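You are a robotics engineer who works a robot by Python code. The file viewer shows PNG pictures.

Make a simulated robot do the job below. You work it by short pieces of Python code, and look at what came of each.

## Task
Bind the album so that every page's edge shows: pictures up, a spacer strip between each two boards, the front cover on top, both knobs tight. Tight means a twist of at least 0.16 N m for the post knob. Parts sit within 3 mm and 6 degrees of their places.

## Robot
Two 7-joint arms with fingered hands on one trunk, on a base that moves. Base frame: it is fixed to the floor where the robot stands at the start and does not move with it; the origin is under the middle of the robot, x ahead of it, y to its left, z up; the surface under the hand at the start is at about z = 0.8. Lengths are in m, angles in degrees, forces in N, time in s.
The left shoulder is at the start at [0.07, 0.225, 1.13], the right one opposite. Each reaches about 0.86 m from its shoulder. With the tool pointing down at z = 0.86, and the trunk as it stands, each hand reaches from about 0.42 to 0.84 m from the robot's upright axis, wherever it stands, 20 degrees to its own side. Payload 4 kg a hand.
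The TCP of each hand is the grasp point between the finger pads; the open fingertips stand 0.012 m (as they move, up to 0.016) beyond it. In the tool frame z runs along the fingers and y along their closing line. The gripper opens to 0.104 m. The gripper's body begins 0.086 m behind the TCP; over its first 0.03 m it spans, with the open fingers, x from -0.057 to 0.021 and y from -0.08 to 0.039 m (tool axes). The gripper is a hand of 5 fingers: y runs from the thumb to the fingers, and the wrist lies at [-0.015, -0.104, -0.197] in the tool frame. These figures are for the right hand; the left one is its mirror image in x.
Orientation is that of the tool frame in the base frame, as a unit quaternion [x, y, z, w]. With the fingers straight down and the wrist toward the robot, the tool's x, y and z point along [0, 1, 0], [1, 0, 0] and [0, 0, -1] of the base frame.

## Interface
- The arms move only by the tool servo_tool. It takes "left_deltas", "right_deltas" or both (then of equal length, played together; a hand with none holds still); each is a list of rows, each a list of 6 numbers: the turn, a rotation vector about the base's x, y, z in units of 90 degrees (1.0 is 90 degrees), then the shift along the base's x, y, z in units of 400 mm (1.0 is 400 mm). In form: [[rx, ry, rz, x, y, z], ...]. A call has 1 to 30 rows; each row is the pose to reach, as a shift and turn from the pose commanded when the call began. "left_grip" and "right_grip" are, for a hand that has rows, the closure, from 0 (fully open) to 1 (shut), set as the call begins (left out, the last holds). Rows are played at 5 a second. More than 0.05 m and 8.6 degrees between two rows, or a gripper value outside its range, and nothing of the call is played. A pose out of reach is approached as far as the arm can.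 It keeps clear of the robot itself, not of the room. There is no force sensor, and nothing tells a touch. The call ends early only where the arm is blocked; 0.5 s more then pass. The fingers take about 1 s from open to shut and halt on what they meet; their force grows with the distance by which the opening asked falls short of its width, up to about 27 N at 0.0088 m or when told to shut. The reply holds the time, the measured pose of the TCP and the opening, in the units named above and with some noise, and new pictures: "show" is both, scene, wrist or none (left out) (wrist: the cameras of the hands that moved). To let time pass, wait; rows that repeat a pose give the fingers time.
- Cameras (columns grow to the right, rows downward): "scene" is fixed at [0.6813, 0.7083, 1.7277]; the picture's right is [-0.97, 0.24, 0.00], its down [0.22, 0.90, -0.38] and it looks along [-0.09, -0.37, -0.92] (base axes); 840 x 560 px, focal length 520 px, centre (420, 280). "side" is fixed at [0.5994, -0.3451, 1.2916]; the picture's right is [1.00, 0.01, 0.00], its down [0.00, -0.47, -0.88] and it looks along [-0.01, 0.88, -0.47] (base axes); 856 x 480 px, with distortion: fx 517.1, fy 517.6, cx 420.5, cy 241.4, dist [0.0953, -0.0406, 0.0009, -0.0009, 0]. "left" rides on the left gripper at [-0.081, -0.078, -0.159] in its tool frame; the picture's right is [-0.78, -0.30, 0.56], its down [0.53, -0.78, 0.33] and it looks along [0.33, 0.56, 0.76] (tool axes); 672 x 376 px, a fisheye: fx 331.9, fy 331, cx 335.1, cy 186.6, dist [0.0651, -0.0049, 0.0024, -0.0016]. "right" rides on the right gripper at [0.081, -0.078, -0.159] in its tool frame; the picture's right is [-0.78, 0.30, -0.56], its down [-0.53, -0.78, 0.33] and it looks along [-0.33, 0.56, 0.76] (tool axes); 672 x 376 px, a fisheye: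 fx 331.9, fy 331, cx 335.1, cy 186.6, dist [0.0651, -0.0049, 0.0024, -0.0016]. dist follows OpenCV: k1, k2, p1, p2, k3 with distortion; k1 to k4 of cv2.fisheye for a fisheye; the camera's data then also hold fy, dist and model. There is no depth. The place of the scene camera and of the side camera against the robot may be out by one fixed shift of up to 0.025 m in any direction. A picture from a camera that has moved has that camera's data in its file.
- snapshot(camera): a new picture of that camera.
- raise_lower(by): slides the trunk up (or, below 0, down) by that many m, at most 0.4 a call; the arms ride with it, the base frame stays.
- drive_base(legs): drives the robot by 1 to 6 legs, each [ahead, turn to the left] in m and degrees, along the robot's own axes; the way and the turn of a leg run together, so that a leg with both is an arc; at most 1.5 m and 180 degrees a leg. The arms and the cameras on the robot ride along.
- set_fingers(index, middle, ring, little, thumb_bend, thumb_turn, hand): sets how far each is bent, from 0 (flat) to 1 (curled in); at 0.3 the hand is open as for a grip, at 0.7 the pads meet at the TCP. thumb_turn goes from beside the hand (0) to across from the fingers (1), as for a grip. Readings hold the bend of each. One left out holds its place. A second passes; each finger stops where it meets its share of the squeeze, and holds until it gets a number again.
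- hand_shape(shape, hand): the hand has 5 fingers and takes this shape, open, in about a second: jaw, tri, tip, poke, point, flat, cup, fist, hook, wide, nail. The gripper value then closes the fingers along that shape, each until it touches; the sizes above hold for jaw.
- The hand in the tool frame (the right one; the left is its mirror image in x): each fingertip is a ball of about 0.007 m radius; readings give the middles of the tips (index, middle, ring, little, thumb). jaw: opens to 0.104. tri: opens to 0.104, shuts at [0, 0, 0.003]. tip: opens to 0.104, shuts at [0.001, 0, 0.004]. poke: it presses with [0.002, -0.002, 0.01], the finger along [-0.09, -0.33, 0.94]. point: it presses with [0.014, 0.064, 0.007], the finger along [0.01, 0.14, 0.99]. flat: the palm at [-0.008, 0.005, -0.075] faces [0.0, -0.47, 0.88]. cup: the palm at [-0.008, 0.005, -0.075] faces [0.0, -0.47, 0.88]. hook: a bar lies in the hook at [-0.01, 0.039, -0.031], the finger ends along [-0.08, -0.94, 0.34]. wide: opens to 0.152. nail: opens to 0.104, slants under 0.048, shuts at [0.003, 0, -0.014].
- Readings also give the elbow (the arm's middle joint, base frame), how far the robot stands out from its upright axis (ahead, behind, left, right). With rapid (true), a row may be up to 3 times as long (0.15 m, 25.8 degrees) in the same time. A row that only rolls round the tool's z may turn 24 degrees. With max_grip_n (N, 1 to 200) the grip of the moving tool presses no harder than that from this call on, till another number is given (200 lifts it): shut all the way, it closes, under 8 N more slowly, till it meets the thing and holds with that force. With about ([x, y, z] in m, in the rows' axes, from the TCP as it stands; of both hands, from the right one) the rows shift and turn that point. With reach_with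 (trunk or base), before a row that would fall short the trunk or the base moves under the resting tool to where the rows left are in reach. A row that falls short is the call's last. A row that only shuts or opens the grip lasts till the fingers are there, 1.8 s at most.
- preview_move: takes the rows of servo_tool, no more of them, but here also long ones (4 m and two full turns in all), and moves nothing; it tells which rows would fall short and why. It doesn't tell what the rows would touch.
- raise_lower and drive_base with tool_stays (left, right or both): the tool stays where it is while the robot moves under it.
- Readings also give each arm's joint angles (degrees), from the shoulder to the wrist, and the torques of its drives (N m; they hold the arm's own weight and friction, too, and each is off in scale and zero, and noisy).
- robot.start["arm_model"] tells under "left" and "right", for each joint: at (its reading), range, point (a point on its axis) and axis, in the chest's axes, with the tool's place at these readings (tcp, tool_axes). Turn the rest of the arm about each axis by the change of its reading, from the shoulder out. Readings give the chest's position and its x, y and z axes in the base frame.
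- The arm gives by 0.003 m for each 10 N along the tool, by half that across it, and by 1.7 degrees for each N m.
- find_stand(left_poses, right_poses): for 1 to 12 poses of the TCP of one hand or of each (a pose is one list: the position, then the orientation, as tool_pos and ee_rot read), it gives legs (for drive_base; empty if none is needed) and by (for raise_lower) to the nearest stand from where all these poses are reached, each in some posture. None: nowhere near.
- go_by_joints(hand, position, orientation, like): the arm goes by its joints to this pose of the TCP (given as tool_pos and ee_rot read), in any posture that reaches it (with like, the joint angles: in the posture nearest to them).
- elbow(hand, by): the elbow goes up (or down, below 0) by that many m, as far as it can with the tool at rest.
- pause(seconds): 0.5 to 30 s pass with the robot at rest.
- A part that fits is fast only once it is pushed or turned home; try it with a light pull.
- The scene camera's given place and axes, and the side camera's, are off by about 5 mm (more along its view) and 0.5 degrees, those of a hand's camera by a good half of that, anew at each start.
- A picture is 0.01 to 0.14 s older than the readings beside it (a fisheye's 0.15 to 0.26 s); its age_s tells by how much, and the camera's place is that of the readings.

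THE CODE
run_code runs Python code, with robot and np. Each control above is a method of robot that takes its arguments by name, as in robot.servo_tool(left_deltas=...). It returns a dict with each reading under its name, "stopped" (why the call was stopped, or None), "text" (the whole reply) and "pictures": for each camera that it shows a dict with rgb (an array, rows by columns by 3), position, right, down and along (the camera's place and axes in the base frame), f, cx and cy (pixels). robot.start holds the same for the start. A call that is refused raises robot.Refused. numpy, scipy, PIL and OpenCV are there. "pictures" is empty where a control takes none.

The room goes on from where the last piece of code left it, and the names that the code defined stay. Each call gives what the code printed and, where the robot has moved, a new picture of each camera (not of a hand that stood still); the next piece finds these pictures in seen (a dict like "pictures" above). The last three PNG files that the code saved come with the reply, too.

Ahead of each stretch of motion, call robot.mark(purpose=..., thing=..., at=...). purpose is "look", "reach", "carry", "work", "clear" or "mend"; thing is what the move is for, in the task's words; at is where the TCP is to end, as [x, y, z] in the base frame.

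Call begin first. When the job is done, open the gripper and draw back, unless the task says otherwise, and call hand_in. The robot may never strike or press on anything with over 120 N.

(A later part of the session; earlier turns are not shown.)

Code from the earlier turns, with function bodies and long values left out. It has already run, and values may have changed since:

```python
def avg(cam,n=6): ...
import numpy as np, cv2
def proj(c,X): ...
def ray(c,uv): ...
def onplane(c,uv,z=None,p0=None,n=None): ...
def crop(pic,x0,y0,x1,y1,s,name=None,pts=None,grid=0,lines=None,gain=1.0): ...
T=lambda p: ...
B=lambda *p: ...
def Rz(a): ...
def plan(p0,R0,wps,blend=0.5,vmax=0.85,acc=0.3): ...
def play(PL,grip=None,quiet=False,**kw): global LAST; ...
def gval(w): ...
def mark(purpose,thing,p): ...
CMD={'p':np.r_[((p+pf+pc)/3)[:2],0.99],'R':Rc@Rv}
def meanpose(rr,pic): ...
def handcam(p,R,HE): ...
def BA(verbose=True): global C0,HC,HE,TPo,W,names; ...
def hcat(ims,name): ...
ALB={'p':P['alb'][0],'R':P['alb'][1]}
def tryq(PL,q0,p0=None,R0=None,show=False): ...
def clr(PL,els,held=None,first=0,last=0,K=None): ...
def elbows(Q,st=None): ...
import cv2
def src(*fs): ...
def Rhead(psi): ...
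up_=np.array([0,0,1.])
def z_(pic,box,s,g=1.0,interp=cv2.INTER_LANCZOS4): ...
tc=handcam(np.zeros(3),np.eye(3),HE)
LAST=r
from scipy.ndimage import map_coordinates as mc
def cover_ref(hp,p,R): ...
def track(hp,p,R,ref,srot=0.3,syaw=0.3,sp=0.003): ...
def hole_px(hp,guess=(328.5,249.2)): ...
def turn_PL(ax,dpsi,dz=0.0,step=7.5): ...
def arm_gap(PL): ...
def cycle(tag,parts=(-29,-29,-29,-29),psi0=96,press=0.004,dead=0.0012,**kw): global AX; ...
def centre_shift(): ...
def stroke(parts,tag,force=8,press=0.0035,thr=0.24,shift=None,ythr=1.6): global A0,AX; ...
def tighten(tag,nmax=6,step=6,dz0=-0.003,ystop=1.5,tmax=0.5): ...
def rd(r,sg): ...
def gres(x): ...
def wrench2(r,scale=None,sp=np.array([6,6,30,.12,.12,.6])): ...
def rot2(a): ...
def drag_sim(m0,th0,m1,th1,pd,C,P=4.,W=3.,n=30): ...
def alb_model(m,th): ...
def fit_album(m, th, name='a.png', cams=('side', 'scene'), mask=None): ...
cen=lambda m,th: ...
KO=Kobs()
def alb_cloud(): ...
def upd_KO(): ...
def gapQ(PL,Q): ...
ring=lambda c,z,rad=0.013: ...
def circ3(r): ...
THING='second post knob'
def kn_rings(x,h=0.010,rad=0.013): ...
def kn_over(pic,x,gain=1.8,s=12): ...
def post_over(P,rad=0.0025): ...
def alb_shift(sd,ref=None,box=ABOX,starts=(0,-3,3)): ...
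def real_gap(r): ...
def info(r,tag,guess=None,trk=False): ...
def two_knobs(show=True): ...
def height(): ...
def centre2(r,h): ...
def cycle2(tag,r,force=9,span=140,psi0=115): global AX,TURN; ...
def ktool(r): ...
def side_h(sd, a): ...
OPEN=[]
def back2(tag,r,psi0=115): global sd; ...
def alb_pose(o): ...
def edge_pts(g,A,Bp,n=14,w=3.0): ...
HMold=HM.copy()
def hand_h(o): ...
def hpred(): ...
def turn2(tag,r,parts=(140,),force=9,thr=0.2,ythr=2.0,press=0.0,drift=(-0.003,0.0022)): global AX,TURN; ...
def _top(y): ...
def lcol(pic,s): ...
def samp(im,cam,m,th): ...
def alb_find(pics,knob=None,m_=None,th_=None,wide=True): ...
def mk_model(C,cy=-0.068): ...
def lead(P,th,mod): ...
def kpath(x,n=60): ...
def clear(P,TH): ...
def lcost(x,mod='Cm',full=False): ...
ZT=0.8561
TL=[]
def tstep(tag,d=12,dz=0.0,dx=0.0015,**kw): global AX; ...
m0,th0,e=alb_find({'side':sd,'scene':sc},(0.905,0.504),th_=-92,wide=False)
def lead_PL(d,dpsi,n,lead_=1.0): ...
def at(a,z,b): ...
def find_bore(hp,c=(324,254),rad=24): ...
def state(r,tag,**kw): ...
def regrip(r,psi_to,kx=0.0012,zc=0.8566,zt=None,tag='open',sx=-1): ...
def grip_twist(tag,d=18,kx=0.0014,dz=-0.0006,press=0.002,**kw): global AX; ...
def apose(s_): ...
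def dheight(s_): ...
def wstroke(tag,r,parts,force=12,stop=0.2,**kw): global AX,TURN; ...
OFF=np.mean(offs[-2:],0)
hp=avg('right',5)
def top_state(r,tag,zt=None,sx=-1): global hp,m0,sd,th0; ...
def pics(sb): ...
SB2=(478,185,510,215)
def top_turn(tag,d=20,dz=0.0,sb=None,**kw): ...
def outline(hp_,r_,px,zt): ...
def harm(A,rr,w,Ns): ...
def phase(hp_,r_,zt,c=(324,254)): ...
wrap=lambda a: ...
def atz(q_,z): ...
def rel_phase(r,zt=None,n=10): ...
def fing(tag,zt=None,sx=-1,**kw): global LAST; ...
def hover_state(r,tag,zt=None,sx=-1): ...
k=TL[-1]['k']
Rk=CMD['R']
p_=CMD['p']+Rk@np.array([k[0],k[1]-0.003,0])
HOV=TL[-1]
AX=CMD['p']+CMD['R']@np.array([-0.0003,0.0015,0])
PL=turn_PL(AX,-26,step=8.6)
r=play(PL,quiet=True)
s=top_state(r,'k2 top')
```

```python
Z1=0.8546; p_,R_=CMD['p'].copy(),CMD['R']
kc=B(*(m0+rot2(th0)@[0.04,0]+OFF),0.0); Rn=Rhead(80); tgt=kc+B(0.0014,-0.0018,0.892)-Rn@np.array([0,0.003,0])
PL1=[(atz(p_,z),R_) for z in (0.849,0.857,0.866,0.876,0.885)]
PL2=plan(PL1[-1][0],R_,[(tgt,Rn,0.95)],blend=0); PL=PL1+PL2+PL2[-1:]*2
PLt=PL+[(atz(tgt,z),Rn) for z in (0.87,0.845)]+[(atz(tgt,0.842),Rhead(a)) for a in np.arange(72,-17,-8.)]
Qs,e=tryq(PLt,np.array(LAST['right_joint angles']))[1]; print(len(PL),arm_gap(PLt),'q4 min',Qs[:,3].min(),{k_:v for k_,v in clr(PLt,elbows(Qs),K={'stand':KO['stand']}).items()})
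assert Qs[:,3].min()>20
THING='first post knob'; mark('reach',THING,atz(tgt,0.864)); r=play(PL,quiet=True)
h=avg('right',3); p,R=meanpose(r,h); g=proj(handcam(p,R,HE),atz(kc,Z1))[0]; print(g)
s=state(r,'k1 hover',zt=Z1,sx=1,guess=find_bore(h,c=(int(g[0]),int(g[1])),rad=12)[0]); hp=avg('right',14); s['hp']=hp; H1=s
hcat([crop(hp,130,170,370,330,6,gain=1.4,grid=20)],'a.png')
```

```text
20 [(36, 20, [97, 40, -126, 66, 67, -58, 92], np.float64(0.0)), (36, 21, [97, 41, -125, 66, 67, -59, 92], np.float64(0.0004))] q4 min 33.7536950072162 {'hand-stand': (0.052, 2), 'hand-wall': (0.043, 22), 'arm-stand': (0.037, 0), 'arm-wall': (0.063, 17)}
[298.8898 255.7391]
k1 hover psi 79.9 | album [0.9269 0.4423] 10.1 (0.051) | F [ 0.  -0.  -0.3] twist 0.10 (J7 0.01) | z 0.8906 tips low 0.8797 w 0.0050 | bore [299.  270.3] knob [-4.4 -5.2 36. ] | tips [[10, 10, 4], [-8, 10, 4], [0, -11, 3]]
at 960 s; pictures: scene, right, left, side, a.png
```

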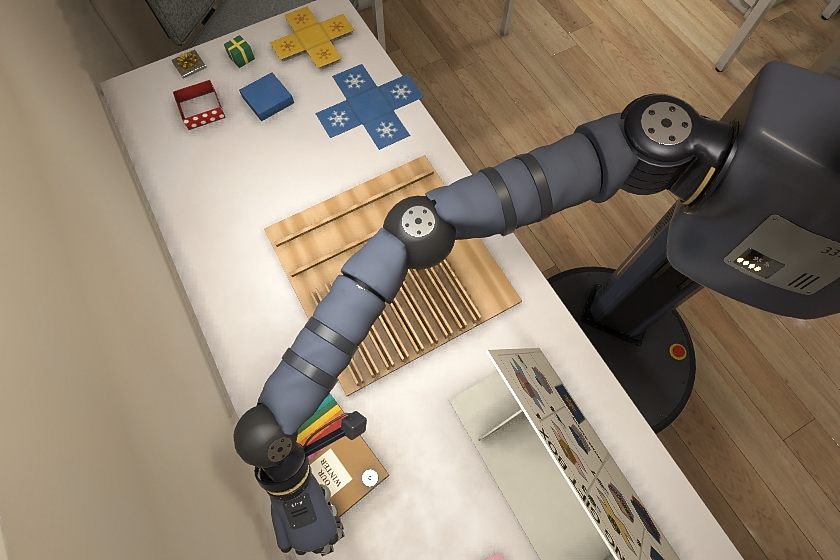

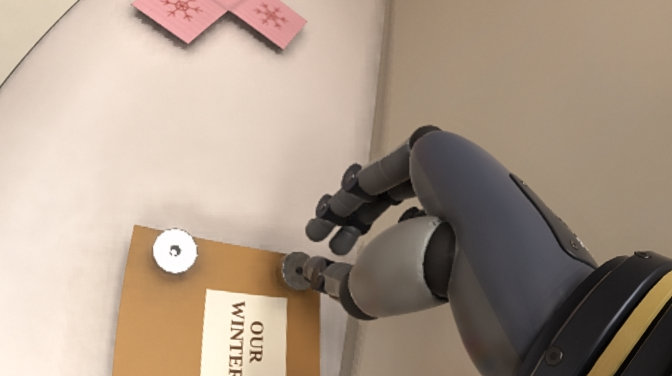

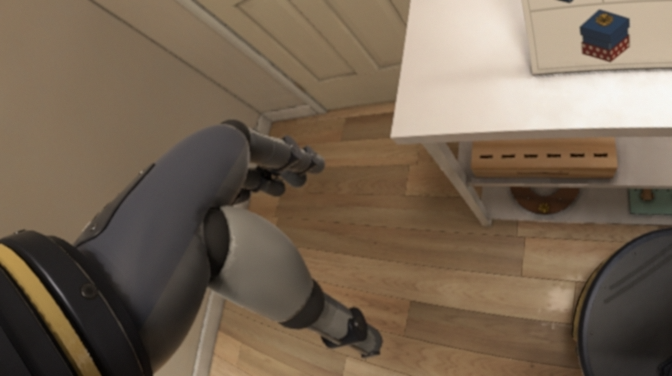

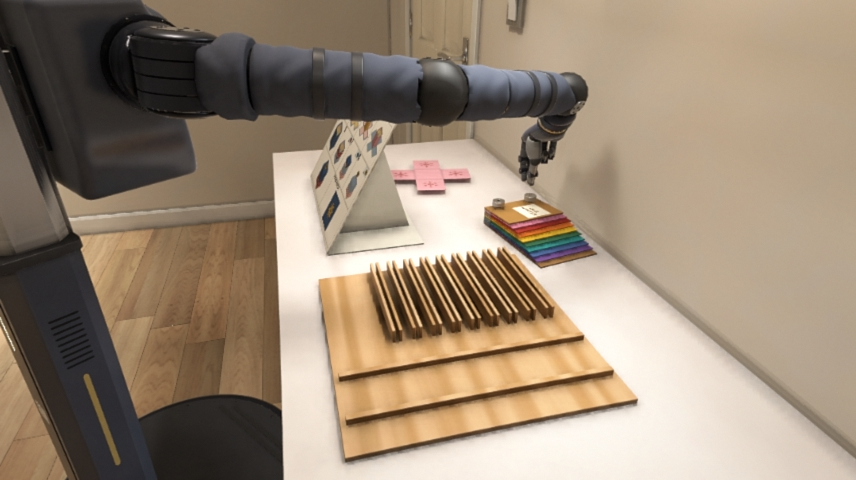

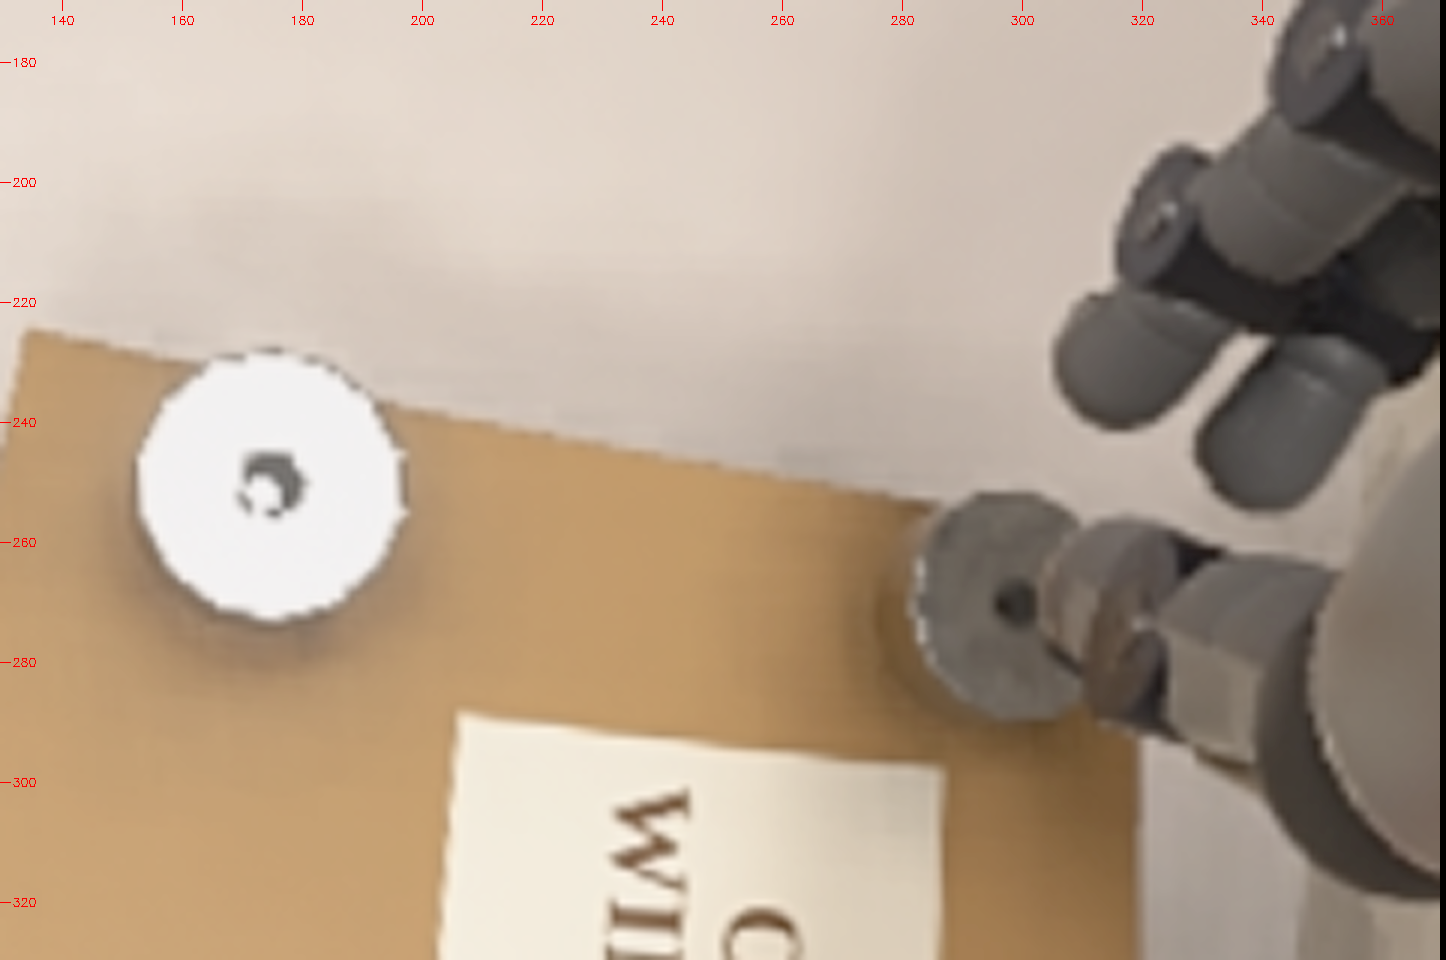

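```python
def outline2(hp_,r_,px,zt,A=np.arange(0,360,1.5),chan='blue'):
    p,R=meanpose(r_,hp_); c=handcam(p,R,HE); X=onplane(c,np.array([px]),z=zt)[0]; im=hp_['rgbf']
    g={'blue':im[...,2],'lum':im.mean(2),'rb':im[...,0]-im[...,2]}[chan]; rs=np.arange(0.0108,0.0152,0.00005); out=[]
    for a in A:
        uv=proj(c,X+rs[:,None]*B(np.cos(np.radians(a)),np.sin(np.radians(a)),0)); pr=mc(g,uv.T[::-1],order=3); lo,hi=pr[:12].mean(),pr[-12:].mean()
        out.append((rs[-1]-0.00005*((pr-lo)/(hi-lo+1e-9)).sum(),hi-lo))
    out=np.array(out); return A,out[:,0]*1000,out[:,1]
def harm2(A,rr,w,thr):
    ok=(np.abs(w)>thr)&(np.abs(rr-np.median(rr[np.abs(w)>thr]))<0.9); a=np.radians(A[ok]); D=np.c_[np.ones(len(a)),*[f(n*a) for n in (1,2,3) for f in (np.cos,np.sin)],np.cos(14*a),np.sin(14*a)]
    c=np.linalg.lstsq(D,rr[ok],rcond=1e-3)[0]; return round(float(np.degrees(np.arctan2(c[-1],c[-2]))/14),1),round(float(np.hypot(*c[-2:])),2),int(ok.sum())
ph=harm2(*outline2(hp,r,np.array([174.6,250.5]),ZT),70); print('knob 2',ph,'against album %.1f'%wrap(ph[0]-th0))
for ch,thr in (('blue',18),('rb',20),('lum',25)):
    ph=harm2(*outline2(hp,r,H1['px'],Z1,chan=ch),thr); print('knob 1',ch,ph,'against album %.1f'%wrap(ph[0]-th0))
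for ch,thr in (('blue',18),('rb',20)):
    ph=harm2(*outline2(HOV['hp'],HOV['r'],HOV['px'],ZT,chan=ch),thr); print('knob 2 before',ch,ph,'against album %.1f'%wrap(ph[0]-HOV['th']))
for o in OPEN[:8]:
    px=find_bore(o[1],c=(389,360),rad=7)[0]; A,rr,w=outline(o[1],o[3],px,Z1); h_,n=harm(A,rr,w,[14]); print('knob 1 earlier',o[0],np.round(h_[0],2),n,'against album %.1f'%wrap(h_[0,1]-(o[4][0]-2.5)))
```

```text
knob 2 (8.4, 0.16, 180) against album -1.7
knob 1 blue (-5.7, 0.12, 147) against album 9.9
knob 1 rb (-5.8, 0.06, 116) against album 9.8
knob 1 lum (-6.7, 0.14, 67) against album 8.9
knob 2 before blue (-10.7, 0.12, 223) against album 2.5
knob 2 before rb (-10.9, 0.06, 157) against album 2.3
knob 1 earlier 417.0 [0. 0.] 0 against album 4.2
knob 1 earlier 557.0 [0. 0.] 0 against album 5.0
knob 1 earlier 697.0 [0. 0.] 0 against album 6.0
knob 1 earlier 837.0 [0. 0.] 0 against album 7.4
knob 1 earlier 977.0 [0. 0.] 0 against album 7.9
knob 1 earlier 1117.0 [0. 0.] 0 against album 7.8
knob 1 earlier 1257.0 [0. 0.] 0 against album 7.8
knob 1 earlier 1397.0 [0. 0.] 0 against album 7.4
at 960 s; pictures: none, as the robot has not moved
```

```python
k=H1['k']; p,R=meanpose(r,hp); print('hand',T(p+R@k),'side',m0+rot2(th0)@[0.04,0]+OFF)
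Rk=CMD['R']; p0_=CMD['p'].copy(); d=Rk@np.array([k[0]+0.0003,k[1]-0.0025,0]); p_=p0_+d
PL=[(atz(p0_+d*a,z),Rk) for a,z in ((0.5,0.888),(1,0.880),(1,0.873),(1,0.868),(1,0.863),(1,0.856),(1,0.849),(1,0.8425),(1,0.8425),(1,0.8425))]
SB1=(514,180,546,212)
mark('work',THING,atz(p_,0.863)); r=play(PL,quiet=True); s=top_state(r,'k1 top',zt=Z1,sx=1)
hcat(pics(SB1)+[crop(hp,288,225,345,285,7,gain=1.5,lines=[proj(tc,kn_rings(np.r_[s['k']*1000,0,0])[0])])],'a.png')
```

```text
hand [0.9645 0.4476 0.8546] side [0.9647 0.4472]
k1 top psi 79.5 | album [0.9262 0.4418] 10.2 (0.052) | F [ -0.8   0.7 -33.6] twist -0.07 (J7 -0.10; raw [-2.11, -0.65, -0.35]) | z 0.8630 tilt [-1.4 -0.2  0.5] w 0.0061
     knob in tool [ 0.2 -2.8  8.3] | tips [[8.2, 8.3, 3.0], [-9.2, 9.5, 3.0], [0.1, -10.6, 2.9]] | radius [13.6 15.4  7.9] over top [5.6 5.7 5.2]
at 963 s; pictures: scene, right, left, side, a.png
```

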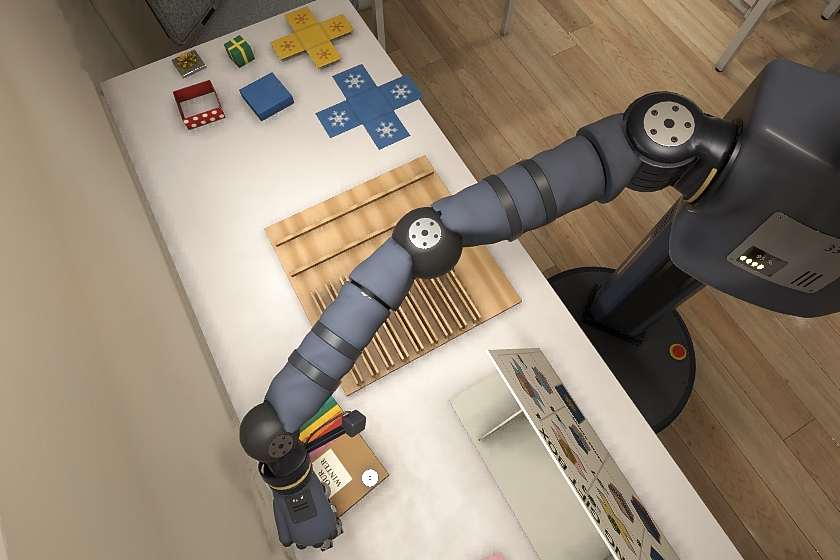

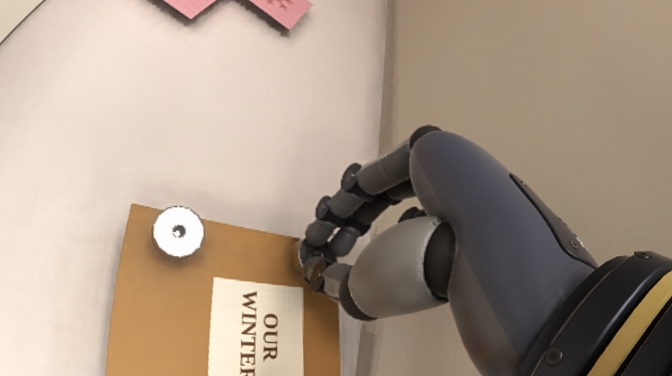

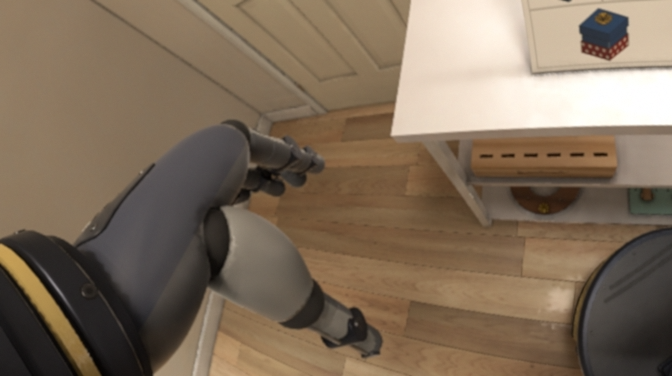

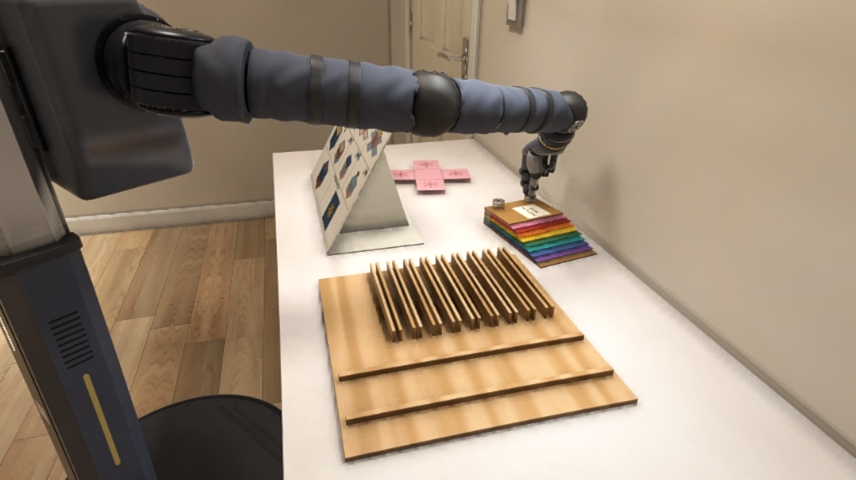

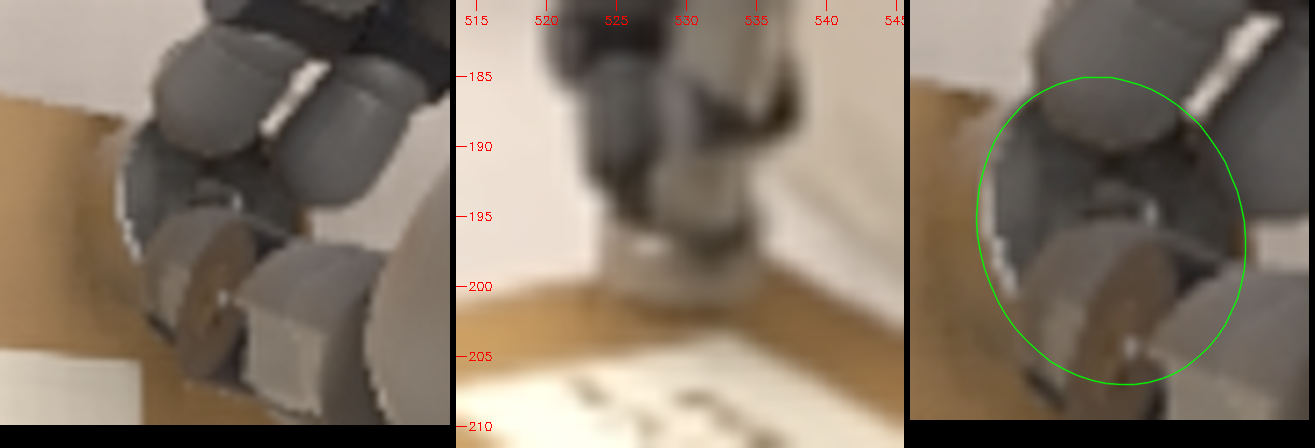

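```python
AX=CMD['p']+CMD['R']@np.array([0.0003,0.0003,0])
PL=turn_PL(AX,-68,step=8.5); PL=[(a-0.0015*min(1,(i+1)/2)*up_,b) for i,(a,b) in enumerate(PL)]; print(arm_gap(PL))
r=play(PL,quiet=True); s=top_state(r,'k1 top',zt=Z1,sx=1); print(r['right_joint torques'],wrench2(r))
hcat(pics(SB1)+[crop(hp,288,225,345,285,7,gain=1.5,lines=[proj(tc,kn_rings(np.r_[s['k']*1000,0,0])[0])])],'a.png')
```

```text
[(83, 22, [98, 49, -124, 70, 70, -41, 62], np.float64(0.0)), (83, 23, [98, 50, -124, 70, 70, -41, 62], np.float64(0.0004))]
k1 top psi 12.2 | album [0.9265 0.4414] 9.9 (0.051) | F [  3.1   1.5 -33.1] twist 0.09 (J7 0.01; raw [0.91, -0.99, -0.26]) | z 0.8628 tilt [-1.3  1.  -0.2] w 0.0055
     knob in tool [-2.3 -0.3  8.2] | tips [[9.3, 11.2, 4.8], [-8.6, 16.2, 7.9], [2.2, -10.1, 2.1]] | radius [16.3 17.7 10.8] over top [3.8 0.5 5.9]
[-0.93, -1.17, -5.14, 0.77, 0.91, -0.99, -0.26] (array([  3.0879,   1.4538, -33.1296]), np.float64(0.0876168532242136), np.float64(7.838506548208439), array([-0.0714, -0.0472]))
at 965 s; pictures: scene, right, side, a.png
```

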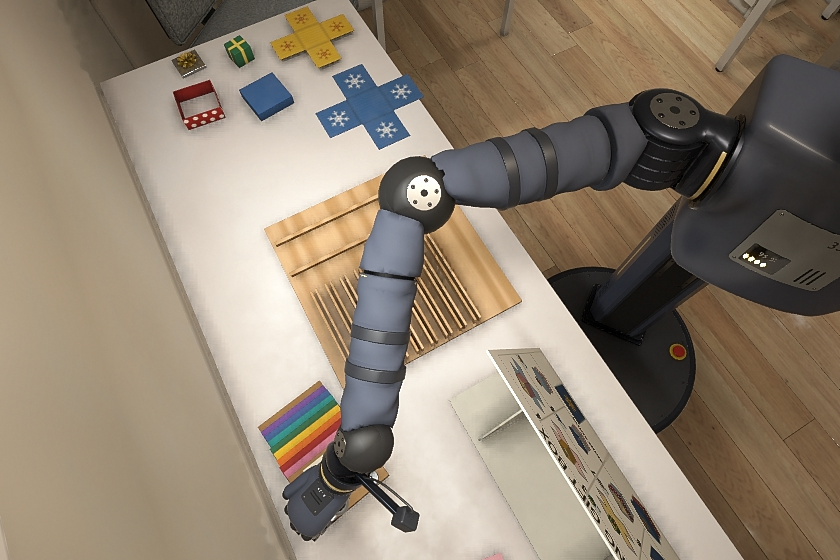

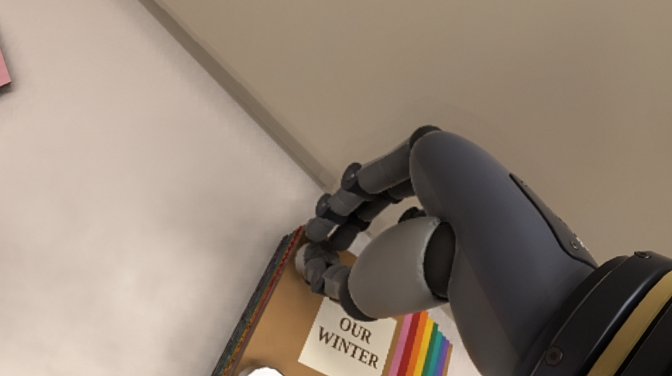

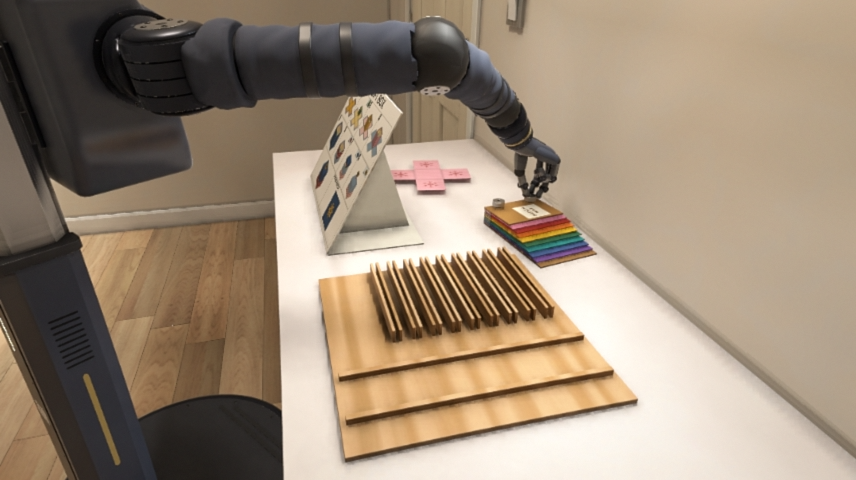

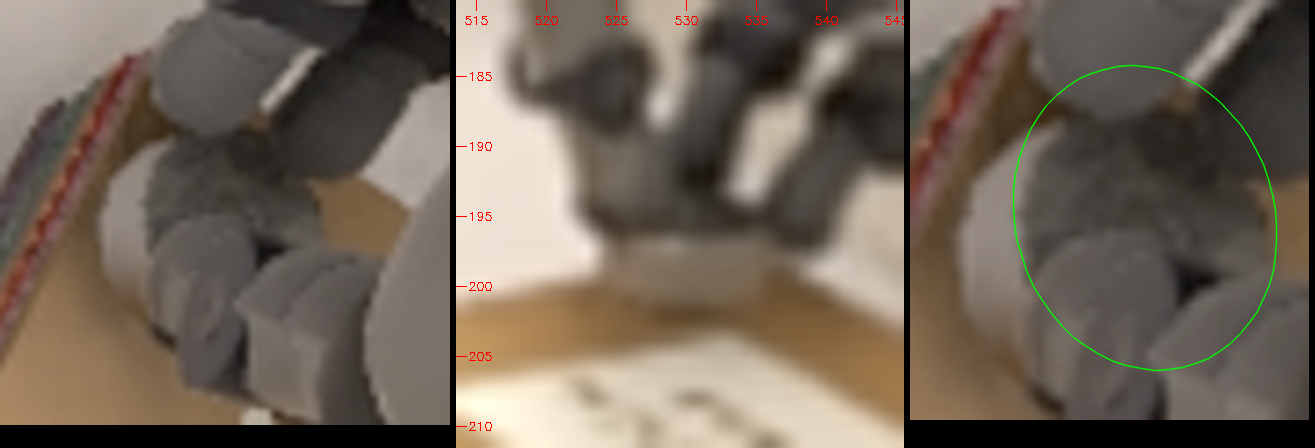

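```python
def top_back(psi_to,zt,sx,zh=0.880,w=None,tag='hover'):
    p_,R_=CMD['p'].copy(),CMD['R']; kc=B(*(m0+sx*rot2(th0)@[0.04,0]+OFF),0.0); Rn=Rhead(psi_to); tgt=kc+B(0.0014,-0.0018,zh)-Rn@np.array([0,0.004,0])
    zs=np.arange(p_[2]+0.007,0.872,0.008); PL1=[(atz(p_,z),R_) for z in zs]+[(atz(p_,0.876),R_)]
    PL2=plan(PL1[-1][0],R_,[(tgt,Rn,0.97)],blend=0); PL=PL1+PL2+PL2[-1:]*2; g=arm_gap(PL); assert min(x[0] for x in g)>14 and min(x[1] for x in g)>12,g
    mark('work',THING,tgt)
    if w is None: r=play(PL,quiet=True)
    else: play(PL1,quiet=True); r=play(PL[len(PL1):],quiet=True,grip=gval(w))
    h=avg('right',3); p,R=meanpose(r,h); g=proj(handcam(p,R,HE),atz(kc,zt))[0]
    s=state(r,tag,zt=zt,sx=sx,guess=find_bore(h,c=(int(g[0]),int(g[1])),rad=14)[0]); s['hp']=avg('right',12); return r,s
r,s=top_back(80,Z1,1,zh=0.892,tag='k1 hover'); hp=s['hp']; H2=s
for ch,thr in (('blue',18),('lum',25)):
    ph=harm2(*outline2(hp,r,s['px'],Z1,chan=ch),thr); print('knob 1',ch,ph,'against album %.1f'%wrap(ph[0]-th0))
hcat([crop(H1['hp'],140,210,350,310,4,gain=1.4,grid=20),crop(hp,140,210,350,310,4,gain=1.4,grid=20)],'a.png')
```

```text
k1 hover psi 79.7 | album [0.9239 0.4409] 10.4 (0.049) | F [ 0.   0.2 -0.3] twist 0.11 (J7 0.03) | z 0.8906 tips low 0.8789 w 0.0072 | bore [295.8 253.1] knob [ 2.2  4.2 36. ] | tips [[9, 11, 5], [-10, 11, 4], [0, -11, 4]]
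knob 1 blue (-6.6, 0.12, 164) against album 8.7
knob 1 lum (-3.6, 0.14, 82) against album 11.7
at 969 s; pictures: scene, right, left, side, a.png
```

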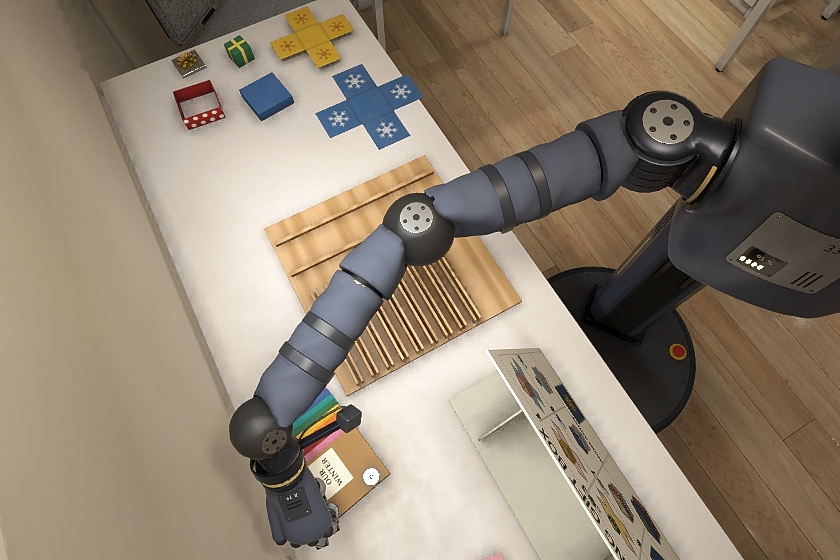

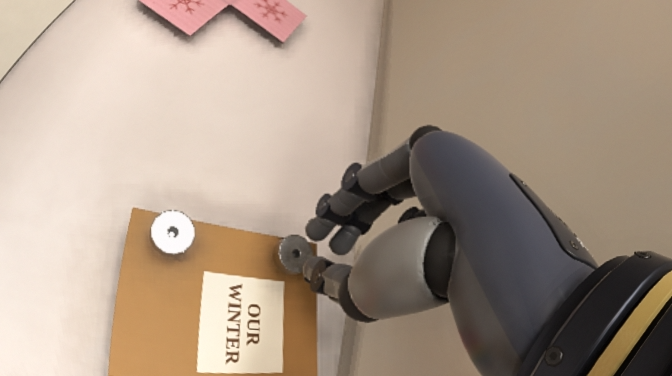

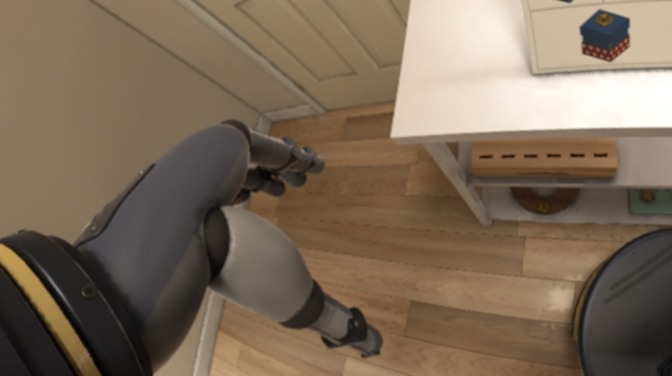

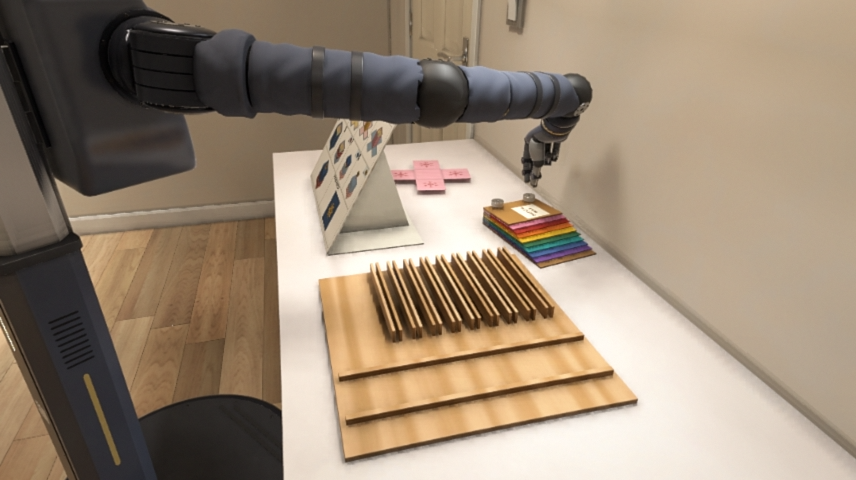

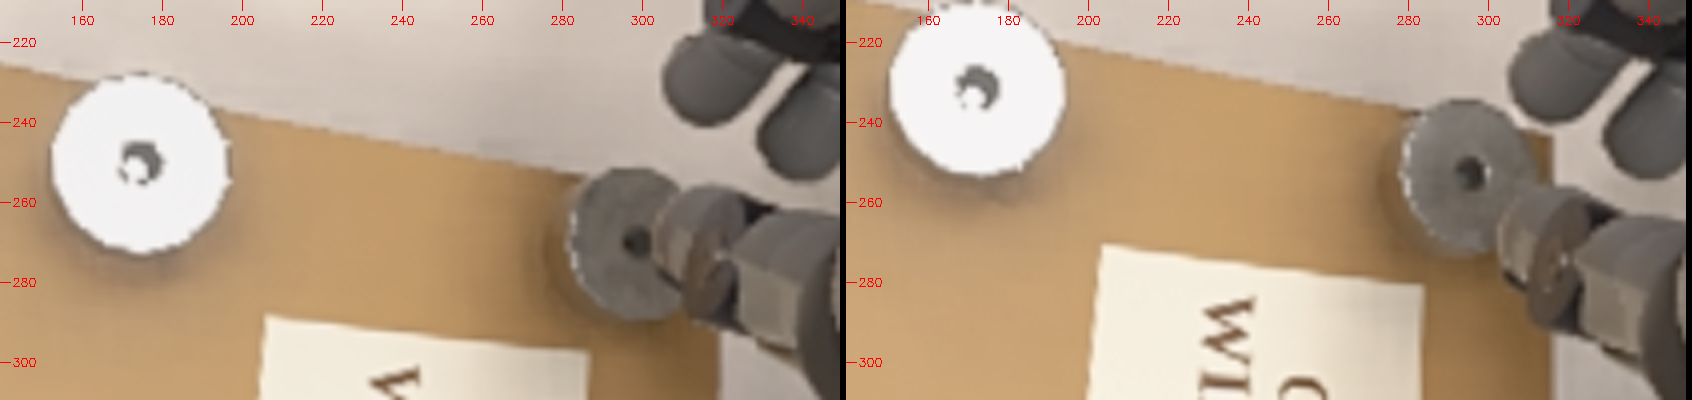

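```python
M2=np.zeros((376,672),np.uint8)
cv2.fillPoly(M2,[np.array([[298,236],[298,200],[340,150],[420,100],[672,100],[672,376],[345,376],[335,318],[297,296]])],1); HM=M2.astype(HMold.dtype)
def rim_centre(hp_,c,px,zt):
    # centre of the knob's top from its outline (more exact than the bore)
    X=onplane(c,np.array([px]),z=zt)[0]; g=hp_['rgbf'][...,2]; rs=np.arange(0.0108,0.0152,0.00005); az=np.degrees(np.arctan2(*T(X-c['position'])[[1,0]])); A=np.arange(0,360,2.); out=[]
    for a in A:
        uv=proj(c,X+rs[:,None]*B(np.cos(np.radians(a)),np.sin(np.radians(a)),0)); pr=mc(g,uv.T[::-1],order=3); lo,hi=pr[:12].mean(),pr[-12:].mean(); out.append((rs[-1]-0.00005*((pr-lo)/(hi-lo+1e-9)).sum(),hi-lo))
    out=np.array(out); return X,A,out
def rel_height(S0,S1,zt):
    p0,R0=meanpose(S0['r'],S0['hp']); ALB['p'],ALB['R']=alb_model(S0['m']+OFF,S0['th']); ref=cover_ref(S0['hp'],p0,R0)
    X0=onplane(handcam(p0,R0,HE),np.array([hole_px(S0['hp'],S0['px'])]),z=zt)[0]
    p,R=meanpose(S1['r'],S1['hp']); Rr=Rz(S0['th']-S1['th']); p=B(*S0['m'],0)+Rr@(p-B(*S1['m'],0)); pt_,Rt_=track(S1['hp'],p,Rr@R,ref,syaw=2.0,sp=0.002); c=handcam(pt_,Rt_,HE)
    d=ray(c,np.array([hole_px(S1['hp'],S1['px'])]))[0]; o_=c['position']; t=((X0-o_)[:2]@d[:2])/(d[:2]@d[:2]); X=o_+t*d; n=np.array([-d[1],d[0],0])/np.hypot(d[0],d[1])
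    print('   height change %.2f mm, across %.2f'%((X[2]-zt)*1000,(X-X0)@n*1000))
rel_height(H1,H2,Z1); rel_height(H2,H1,Z1)
hcat([z_(H1['hp'],(275,246,323,294),16,1.6),z_(H2['hp'],(272,229,320,277),16,1.6)],'a.png')
```

```text
track: n 5889 shift mm [-0.27  0.01  0.2 ] rot [-0.14 -0.02 -0.  ] corr 0.99
   height change 0.22 mm, across 0.04
track: n 6106 shift mm [ 0.28 -0.04 -0.15] rot [0.16 0.02 0.01] corr 0.99
   height change -0.21 mm, across -0.06
at 969 s; pictures: a.png
```

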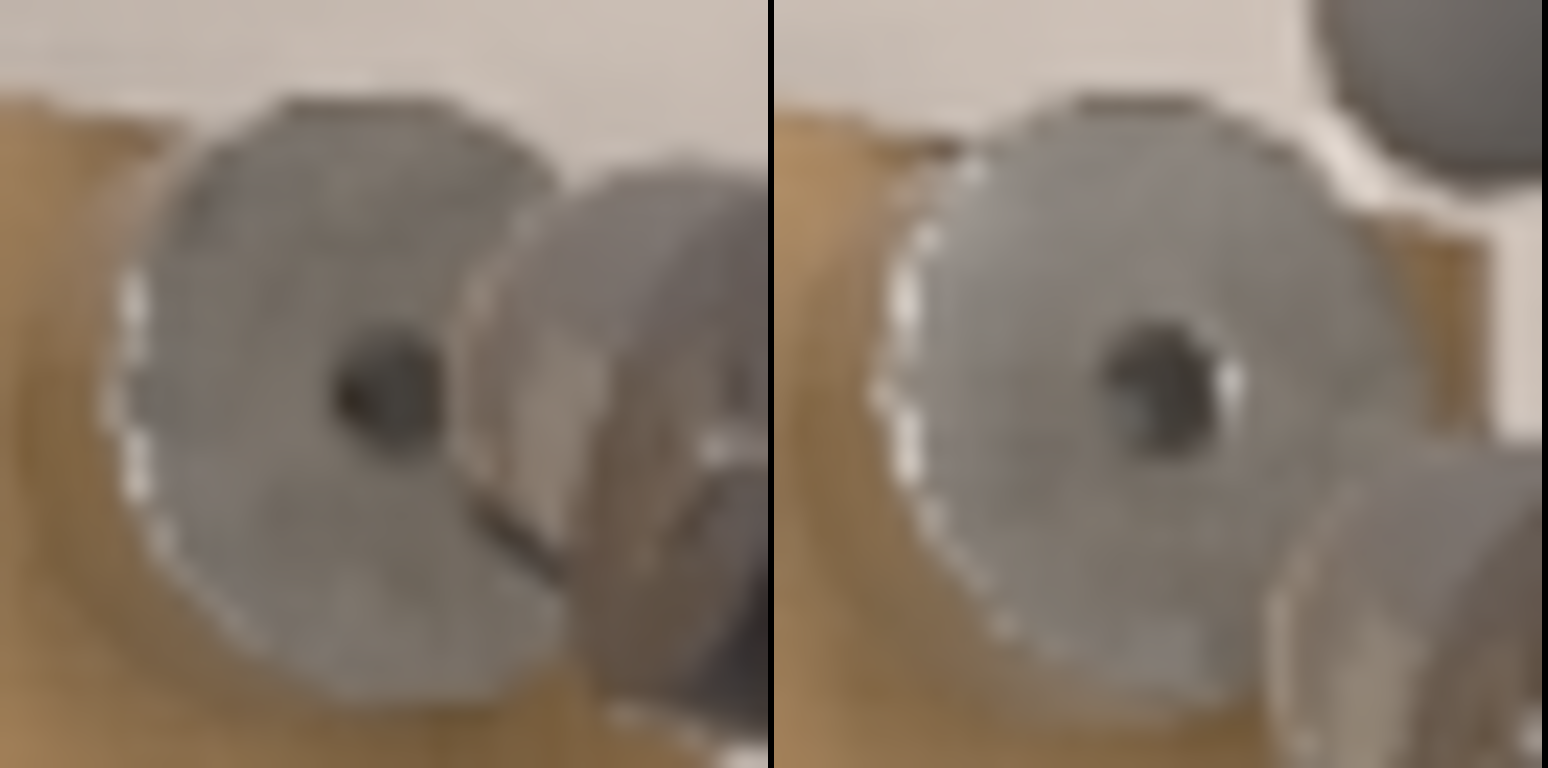

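```python
k=H2['k']; Rk=CMD['R']; p0_=CMD['p'].copy(); d=Rk@np.array([k[0]-0.0005,k[1]-0.0056,0]); p_=p0_+d
PL=[(atz(p0_+d*a,z),Rk) for a,z in ((0.5,0.888),(1,0.880),(1,0.873),(1,0.868),(1,0.863),(1,0.856),(1,0.849),(1,0.8425),(1,0.8425),(1,0.8425))]
mark('work',THING,atz(p_,0.863)); r=play(PL,quiet=True); s=top_state(r,'k1 top',zt=Z1,sx=1)
hcat(pics(SB1)+[crop(hp,288,225,345,285,7,gain=1.5,lines=[proj(tc,kn_rings(np.r_[s['k']*1000,0,0])[0])])],'a.png')
```

```text
k1 top psi 79.9 | album [0.9229 0.4399] 10.7 (0.051) | F [  0.7   1.  -34.7] twist 0.07 (J7 -0.00; raw [-2.34, -0.33, -0.33]) | z 0.8639 tilt [-1.7 -0.4  0.1] w 0.0054
     knob in tool [ 0.5 -0.2  9.3] | tips [[7.9, 5.6, 2.0], [-8.8, 8.6, 2.8], [0.2, -11.0, 3.5]] | radius [ 9.3 12.7 11. ] over top [7.5 6.9 5.5]
at 971 s; pictures: scene, right, left, side, a.png
```

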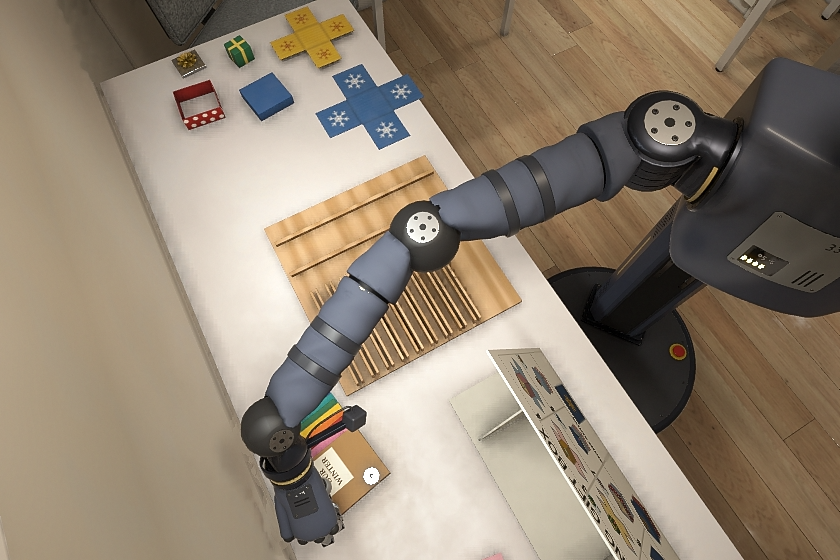

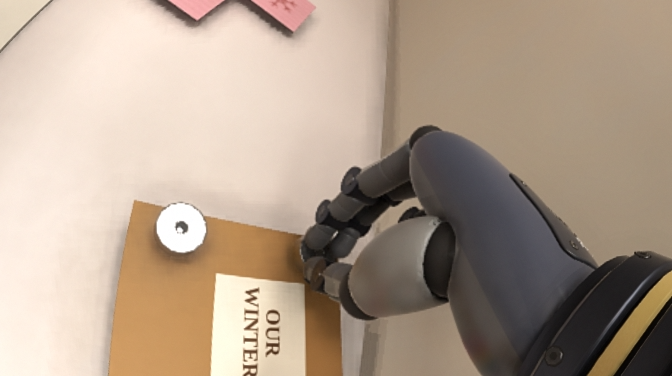

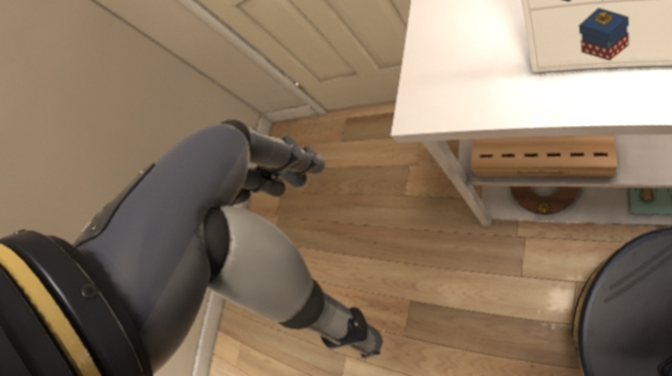

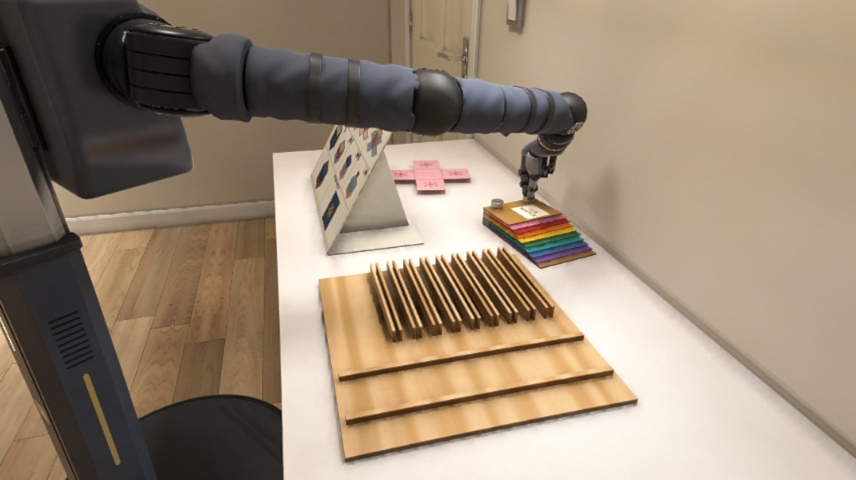

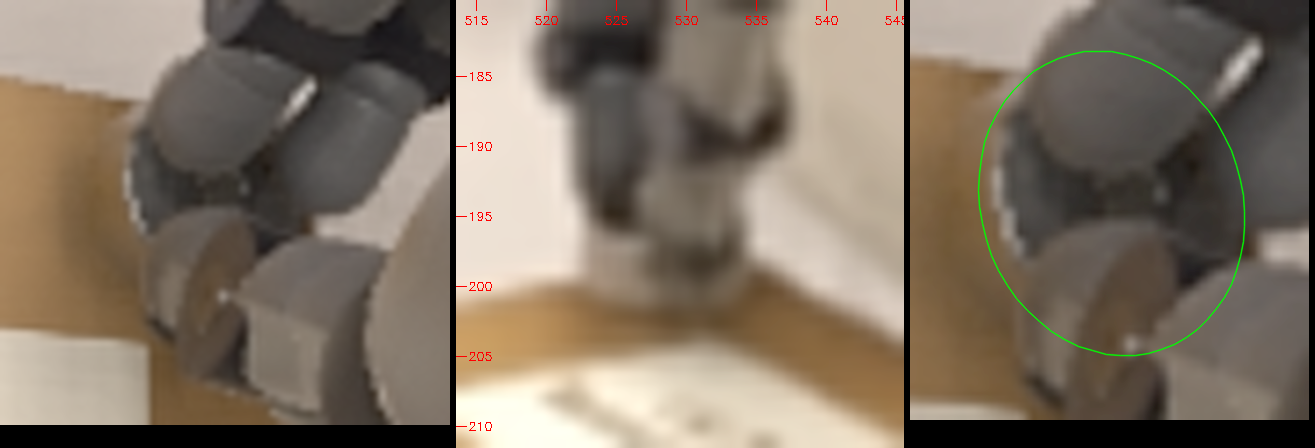

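```python
for f in [turn_PL, top_state, top_back, play, state, lead_PL, arm_gap, wrench2]:
    try:
        src(f)
    except Exception as e:
        print(f, e)
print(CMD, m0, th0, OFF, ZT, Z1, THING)
```

```text
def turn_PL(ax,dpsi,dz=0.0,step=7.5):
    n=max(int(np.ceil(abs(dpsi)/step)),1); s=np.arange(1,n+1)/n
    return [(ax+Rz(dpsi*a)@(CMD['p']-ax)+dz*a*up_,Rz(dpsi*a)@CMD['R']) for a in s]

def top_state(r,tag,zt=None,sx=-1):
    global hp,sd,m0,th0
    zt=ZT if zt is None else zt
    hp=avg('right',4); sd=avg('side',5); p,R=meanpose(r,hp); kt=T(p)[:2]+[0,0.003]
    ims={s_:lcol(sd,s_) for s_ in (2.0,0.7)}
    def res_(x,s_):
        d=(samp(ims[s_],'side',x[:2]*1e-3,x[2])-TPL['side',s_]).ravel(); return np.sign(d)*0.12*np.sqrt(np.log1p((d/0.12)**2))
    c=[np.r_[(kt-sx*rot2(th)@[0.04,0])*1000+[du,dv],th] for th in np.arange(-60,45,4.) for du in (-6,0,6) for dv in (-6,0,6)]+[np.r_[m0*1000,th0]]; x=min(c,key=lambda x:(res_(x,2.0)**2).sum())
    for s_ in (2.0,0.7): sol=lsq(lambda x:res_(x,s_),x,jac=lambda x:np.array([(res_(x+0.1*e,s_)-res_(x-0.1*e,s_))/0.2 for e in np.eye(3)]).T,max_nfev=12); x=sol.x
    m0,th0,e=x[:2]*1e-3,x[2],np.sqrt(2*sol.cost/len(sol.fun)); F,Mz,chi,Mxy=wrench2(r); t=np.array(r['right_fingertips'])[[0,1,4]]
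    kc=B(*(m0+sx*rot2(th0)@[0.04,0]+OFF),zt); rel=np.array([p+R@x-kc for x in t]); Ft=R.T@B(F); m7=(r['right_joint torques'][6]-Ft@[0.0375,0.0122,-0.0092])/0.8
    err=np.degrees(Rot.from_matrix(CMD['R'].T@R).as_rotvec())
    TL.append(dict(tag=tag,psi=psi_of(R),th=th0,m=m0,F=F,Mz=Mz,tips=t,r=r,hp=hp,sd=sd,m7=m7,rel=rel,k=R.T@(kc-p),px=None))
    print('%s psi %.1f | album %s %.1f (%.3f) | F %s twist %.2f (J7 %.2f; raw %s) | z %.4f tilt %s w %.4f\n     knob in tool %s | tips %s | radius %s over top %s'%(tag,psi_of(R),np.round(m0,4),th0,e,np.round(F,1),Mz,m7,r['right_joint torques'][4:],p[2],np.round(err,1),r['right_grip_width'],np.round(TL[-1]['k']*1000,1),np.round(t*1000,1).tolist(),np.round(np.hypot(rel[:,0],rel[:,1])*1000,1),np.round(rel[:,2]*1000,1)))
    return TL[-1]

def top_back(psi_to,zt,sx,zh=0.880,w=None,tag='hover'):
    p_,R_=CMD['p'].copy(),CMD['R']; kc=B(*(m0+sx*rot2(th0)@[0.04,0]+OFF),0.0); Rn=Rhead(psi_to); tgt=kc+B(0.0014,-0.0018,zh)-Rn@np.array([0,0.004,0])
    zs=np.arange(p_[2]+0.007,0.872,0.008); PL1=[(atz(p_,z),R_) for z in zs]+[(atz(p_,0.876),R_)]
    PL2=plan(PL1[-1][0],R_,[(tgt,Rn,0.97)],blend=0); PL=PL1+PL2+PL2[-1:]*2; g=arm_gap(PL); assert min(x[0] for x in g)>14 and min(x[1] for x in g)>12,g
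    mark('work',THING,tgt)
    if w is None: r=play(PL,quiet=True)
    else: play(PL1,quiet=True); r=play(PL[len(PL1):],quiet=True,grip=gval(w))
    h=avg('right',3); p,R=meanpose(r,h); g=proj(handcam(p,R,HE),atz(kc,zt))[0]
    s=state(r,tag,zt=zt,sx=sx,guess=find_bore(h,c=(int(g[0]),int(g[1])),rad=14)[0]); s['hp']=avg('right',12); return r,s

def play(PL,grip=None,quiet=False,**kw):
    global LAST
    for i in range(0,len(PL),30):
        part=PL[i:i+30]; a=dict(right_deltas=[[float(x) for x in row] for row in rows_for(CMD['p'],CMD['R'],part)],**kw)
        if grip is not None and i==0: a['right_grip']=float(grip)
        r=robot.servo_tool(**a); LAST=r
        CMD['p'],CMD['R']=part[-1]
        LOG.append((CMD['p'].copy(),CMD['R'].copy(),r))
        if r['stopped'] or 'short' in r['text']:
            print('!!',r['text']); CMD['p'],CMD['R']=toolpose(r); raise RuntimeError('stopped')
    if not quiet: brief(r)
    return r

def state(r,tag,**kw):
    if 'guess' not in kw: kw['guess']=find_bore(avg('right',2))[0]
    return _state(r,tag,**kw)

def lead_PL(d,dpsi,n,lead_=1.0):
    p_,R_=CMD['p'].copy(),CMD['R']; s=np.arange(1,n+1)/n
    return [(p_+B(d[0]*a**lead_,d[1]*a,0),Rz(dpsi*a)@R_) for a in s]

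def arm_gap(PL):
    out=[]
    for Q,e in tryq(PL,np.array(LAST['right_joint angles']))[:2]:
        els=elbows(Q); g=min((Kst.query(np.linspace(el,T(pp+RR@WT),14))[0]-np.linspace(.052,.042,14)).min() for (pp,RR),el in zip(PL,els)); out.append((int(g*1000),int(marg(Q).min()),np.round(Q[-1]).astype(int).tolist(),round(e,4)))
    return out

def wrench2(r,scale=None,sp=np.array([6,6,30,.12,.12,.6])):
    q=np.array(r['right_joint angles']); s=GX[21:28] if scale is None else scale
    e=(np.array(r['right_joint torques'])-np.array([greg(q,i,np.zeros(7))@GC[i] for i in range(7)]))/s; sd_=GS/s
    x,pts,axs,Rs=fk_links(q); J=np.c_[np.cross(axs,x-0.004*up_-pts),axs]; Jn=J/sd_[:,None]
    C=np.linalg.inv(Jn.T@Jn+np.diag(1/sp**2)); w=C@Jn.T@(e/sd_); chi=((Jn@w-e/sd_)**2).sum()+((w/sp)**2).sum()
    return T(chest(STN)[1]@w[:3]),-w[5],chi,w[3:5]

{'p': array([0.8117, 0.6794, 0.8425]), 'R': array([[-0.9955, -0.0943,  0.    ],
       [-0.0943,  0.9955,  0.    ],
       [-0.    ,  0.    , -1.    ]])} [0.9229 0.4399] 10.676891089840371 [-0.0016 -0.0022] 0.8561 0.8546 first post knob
at 971 s; pictures: none, as the robot has not moved
```

```python
AX=CMD['p']+CMD['R']@np.array([0.0003,0.0038,0])
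PL=turn_PL(AX,-68,dz=-0.0012,step=8.5); print(arm_gap(PL))
mark('work',THING,PL[-1][0]); r=play(PL,quiet=True); s=top_state(r,'k1 top',zt=Z1,sx=1)
```

```text
[(82, 18, [100, 49, -129, 72, 70, -39, 64], np.float64(0.0)), (82, 18, [100, 49, -128, 72, 70, -40, 64], np.float64(0.0004))]
k1 top psi 12.6 | album [0.9227 0.4379] 10.0 (0.049) | F [ -0.5  -7.3 -30.9] twist 0.21 (J7 0.21; raw [1.07, -2.37, -0.42]) | z 0.8615 tilt [-1.7  0.6 -0.7] w 0.0109
     knob in tool [-10.9  -2.    6.8] | tips [[7.7, 6.5, 3.0], [-7.8, 14.8, 3.0], [1.1, -12.1, 3.5]] | radius [20.4 16.9 15.7] over top [4.2 4.3 3.1]
at 973 s; pictures: scene, right, side
```

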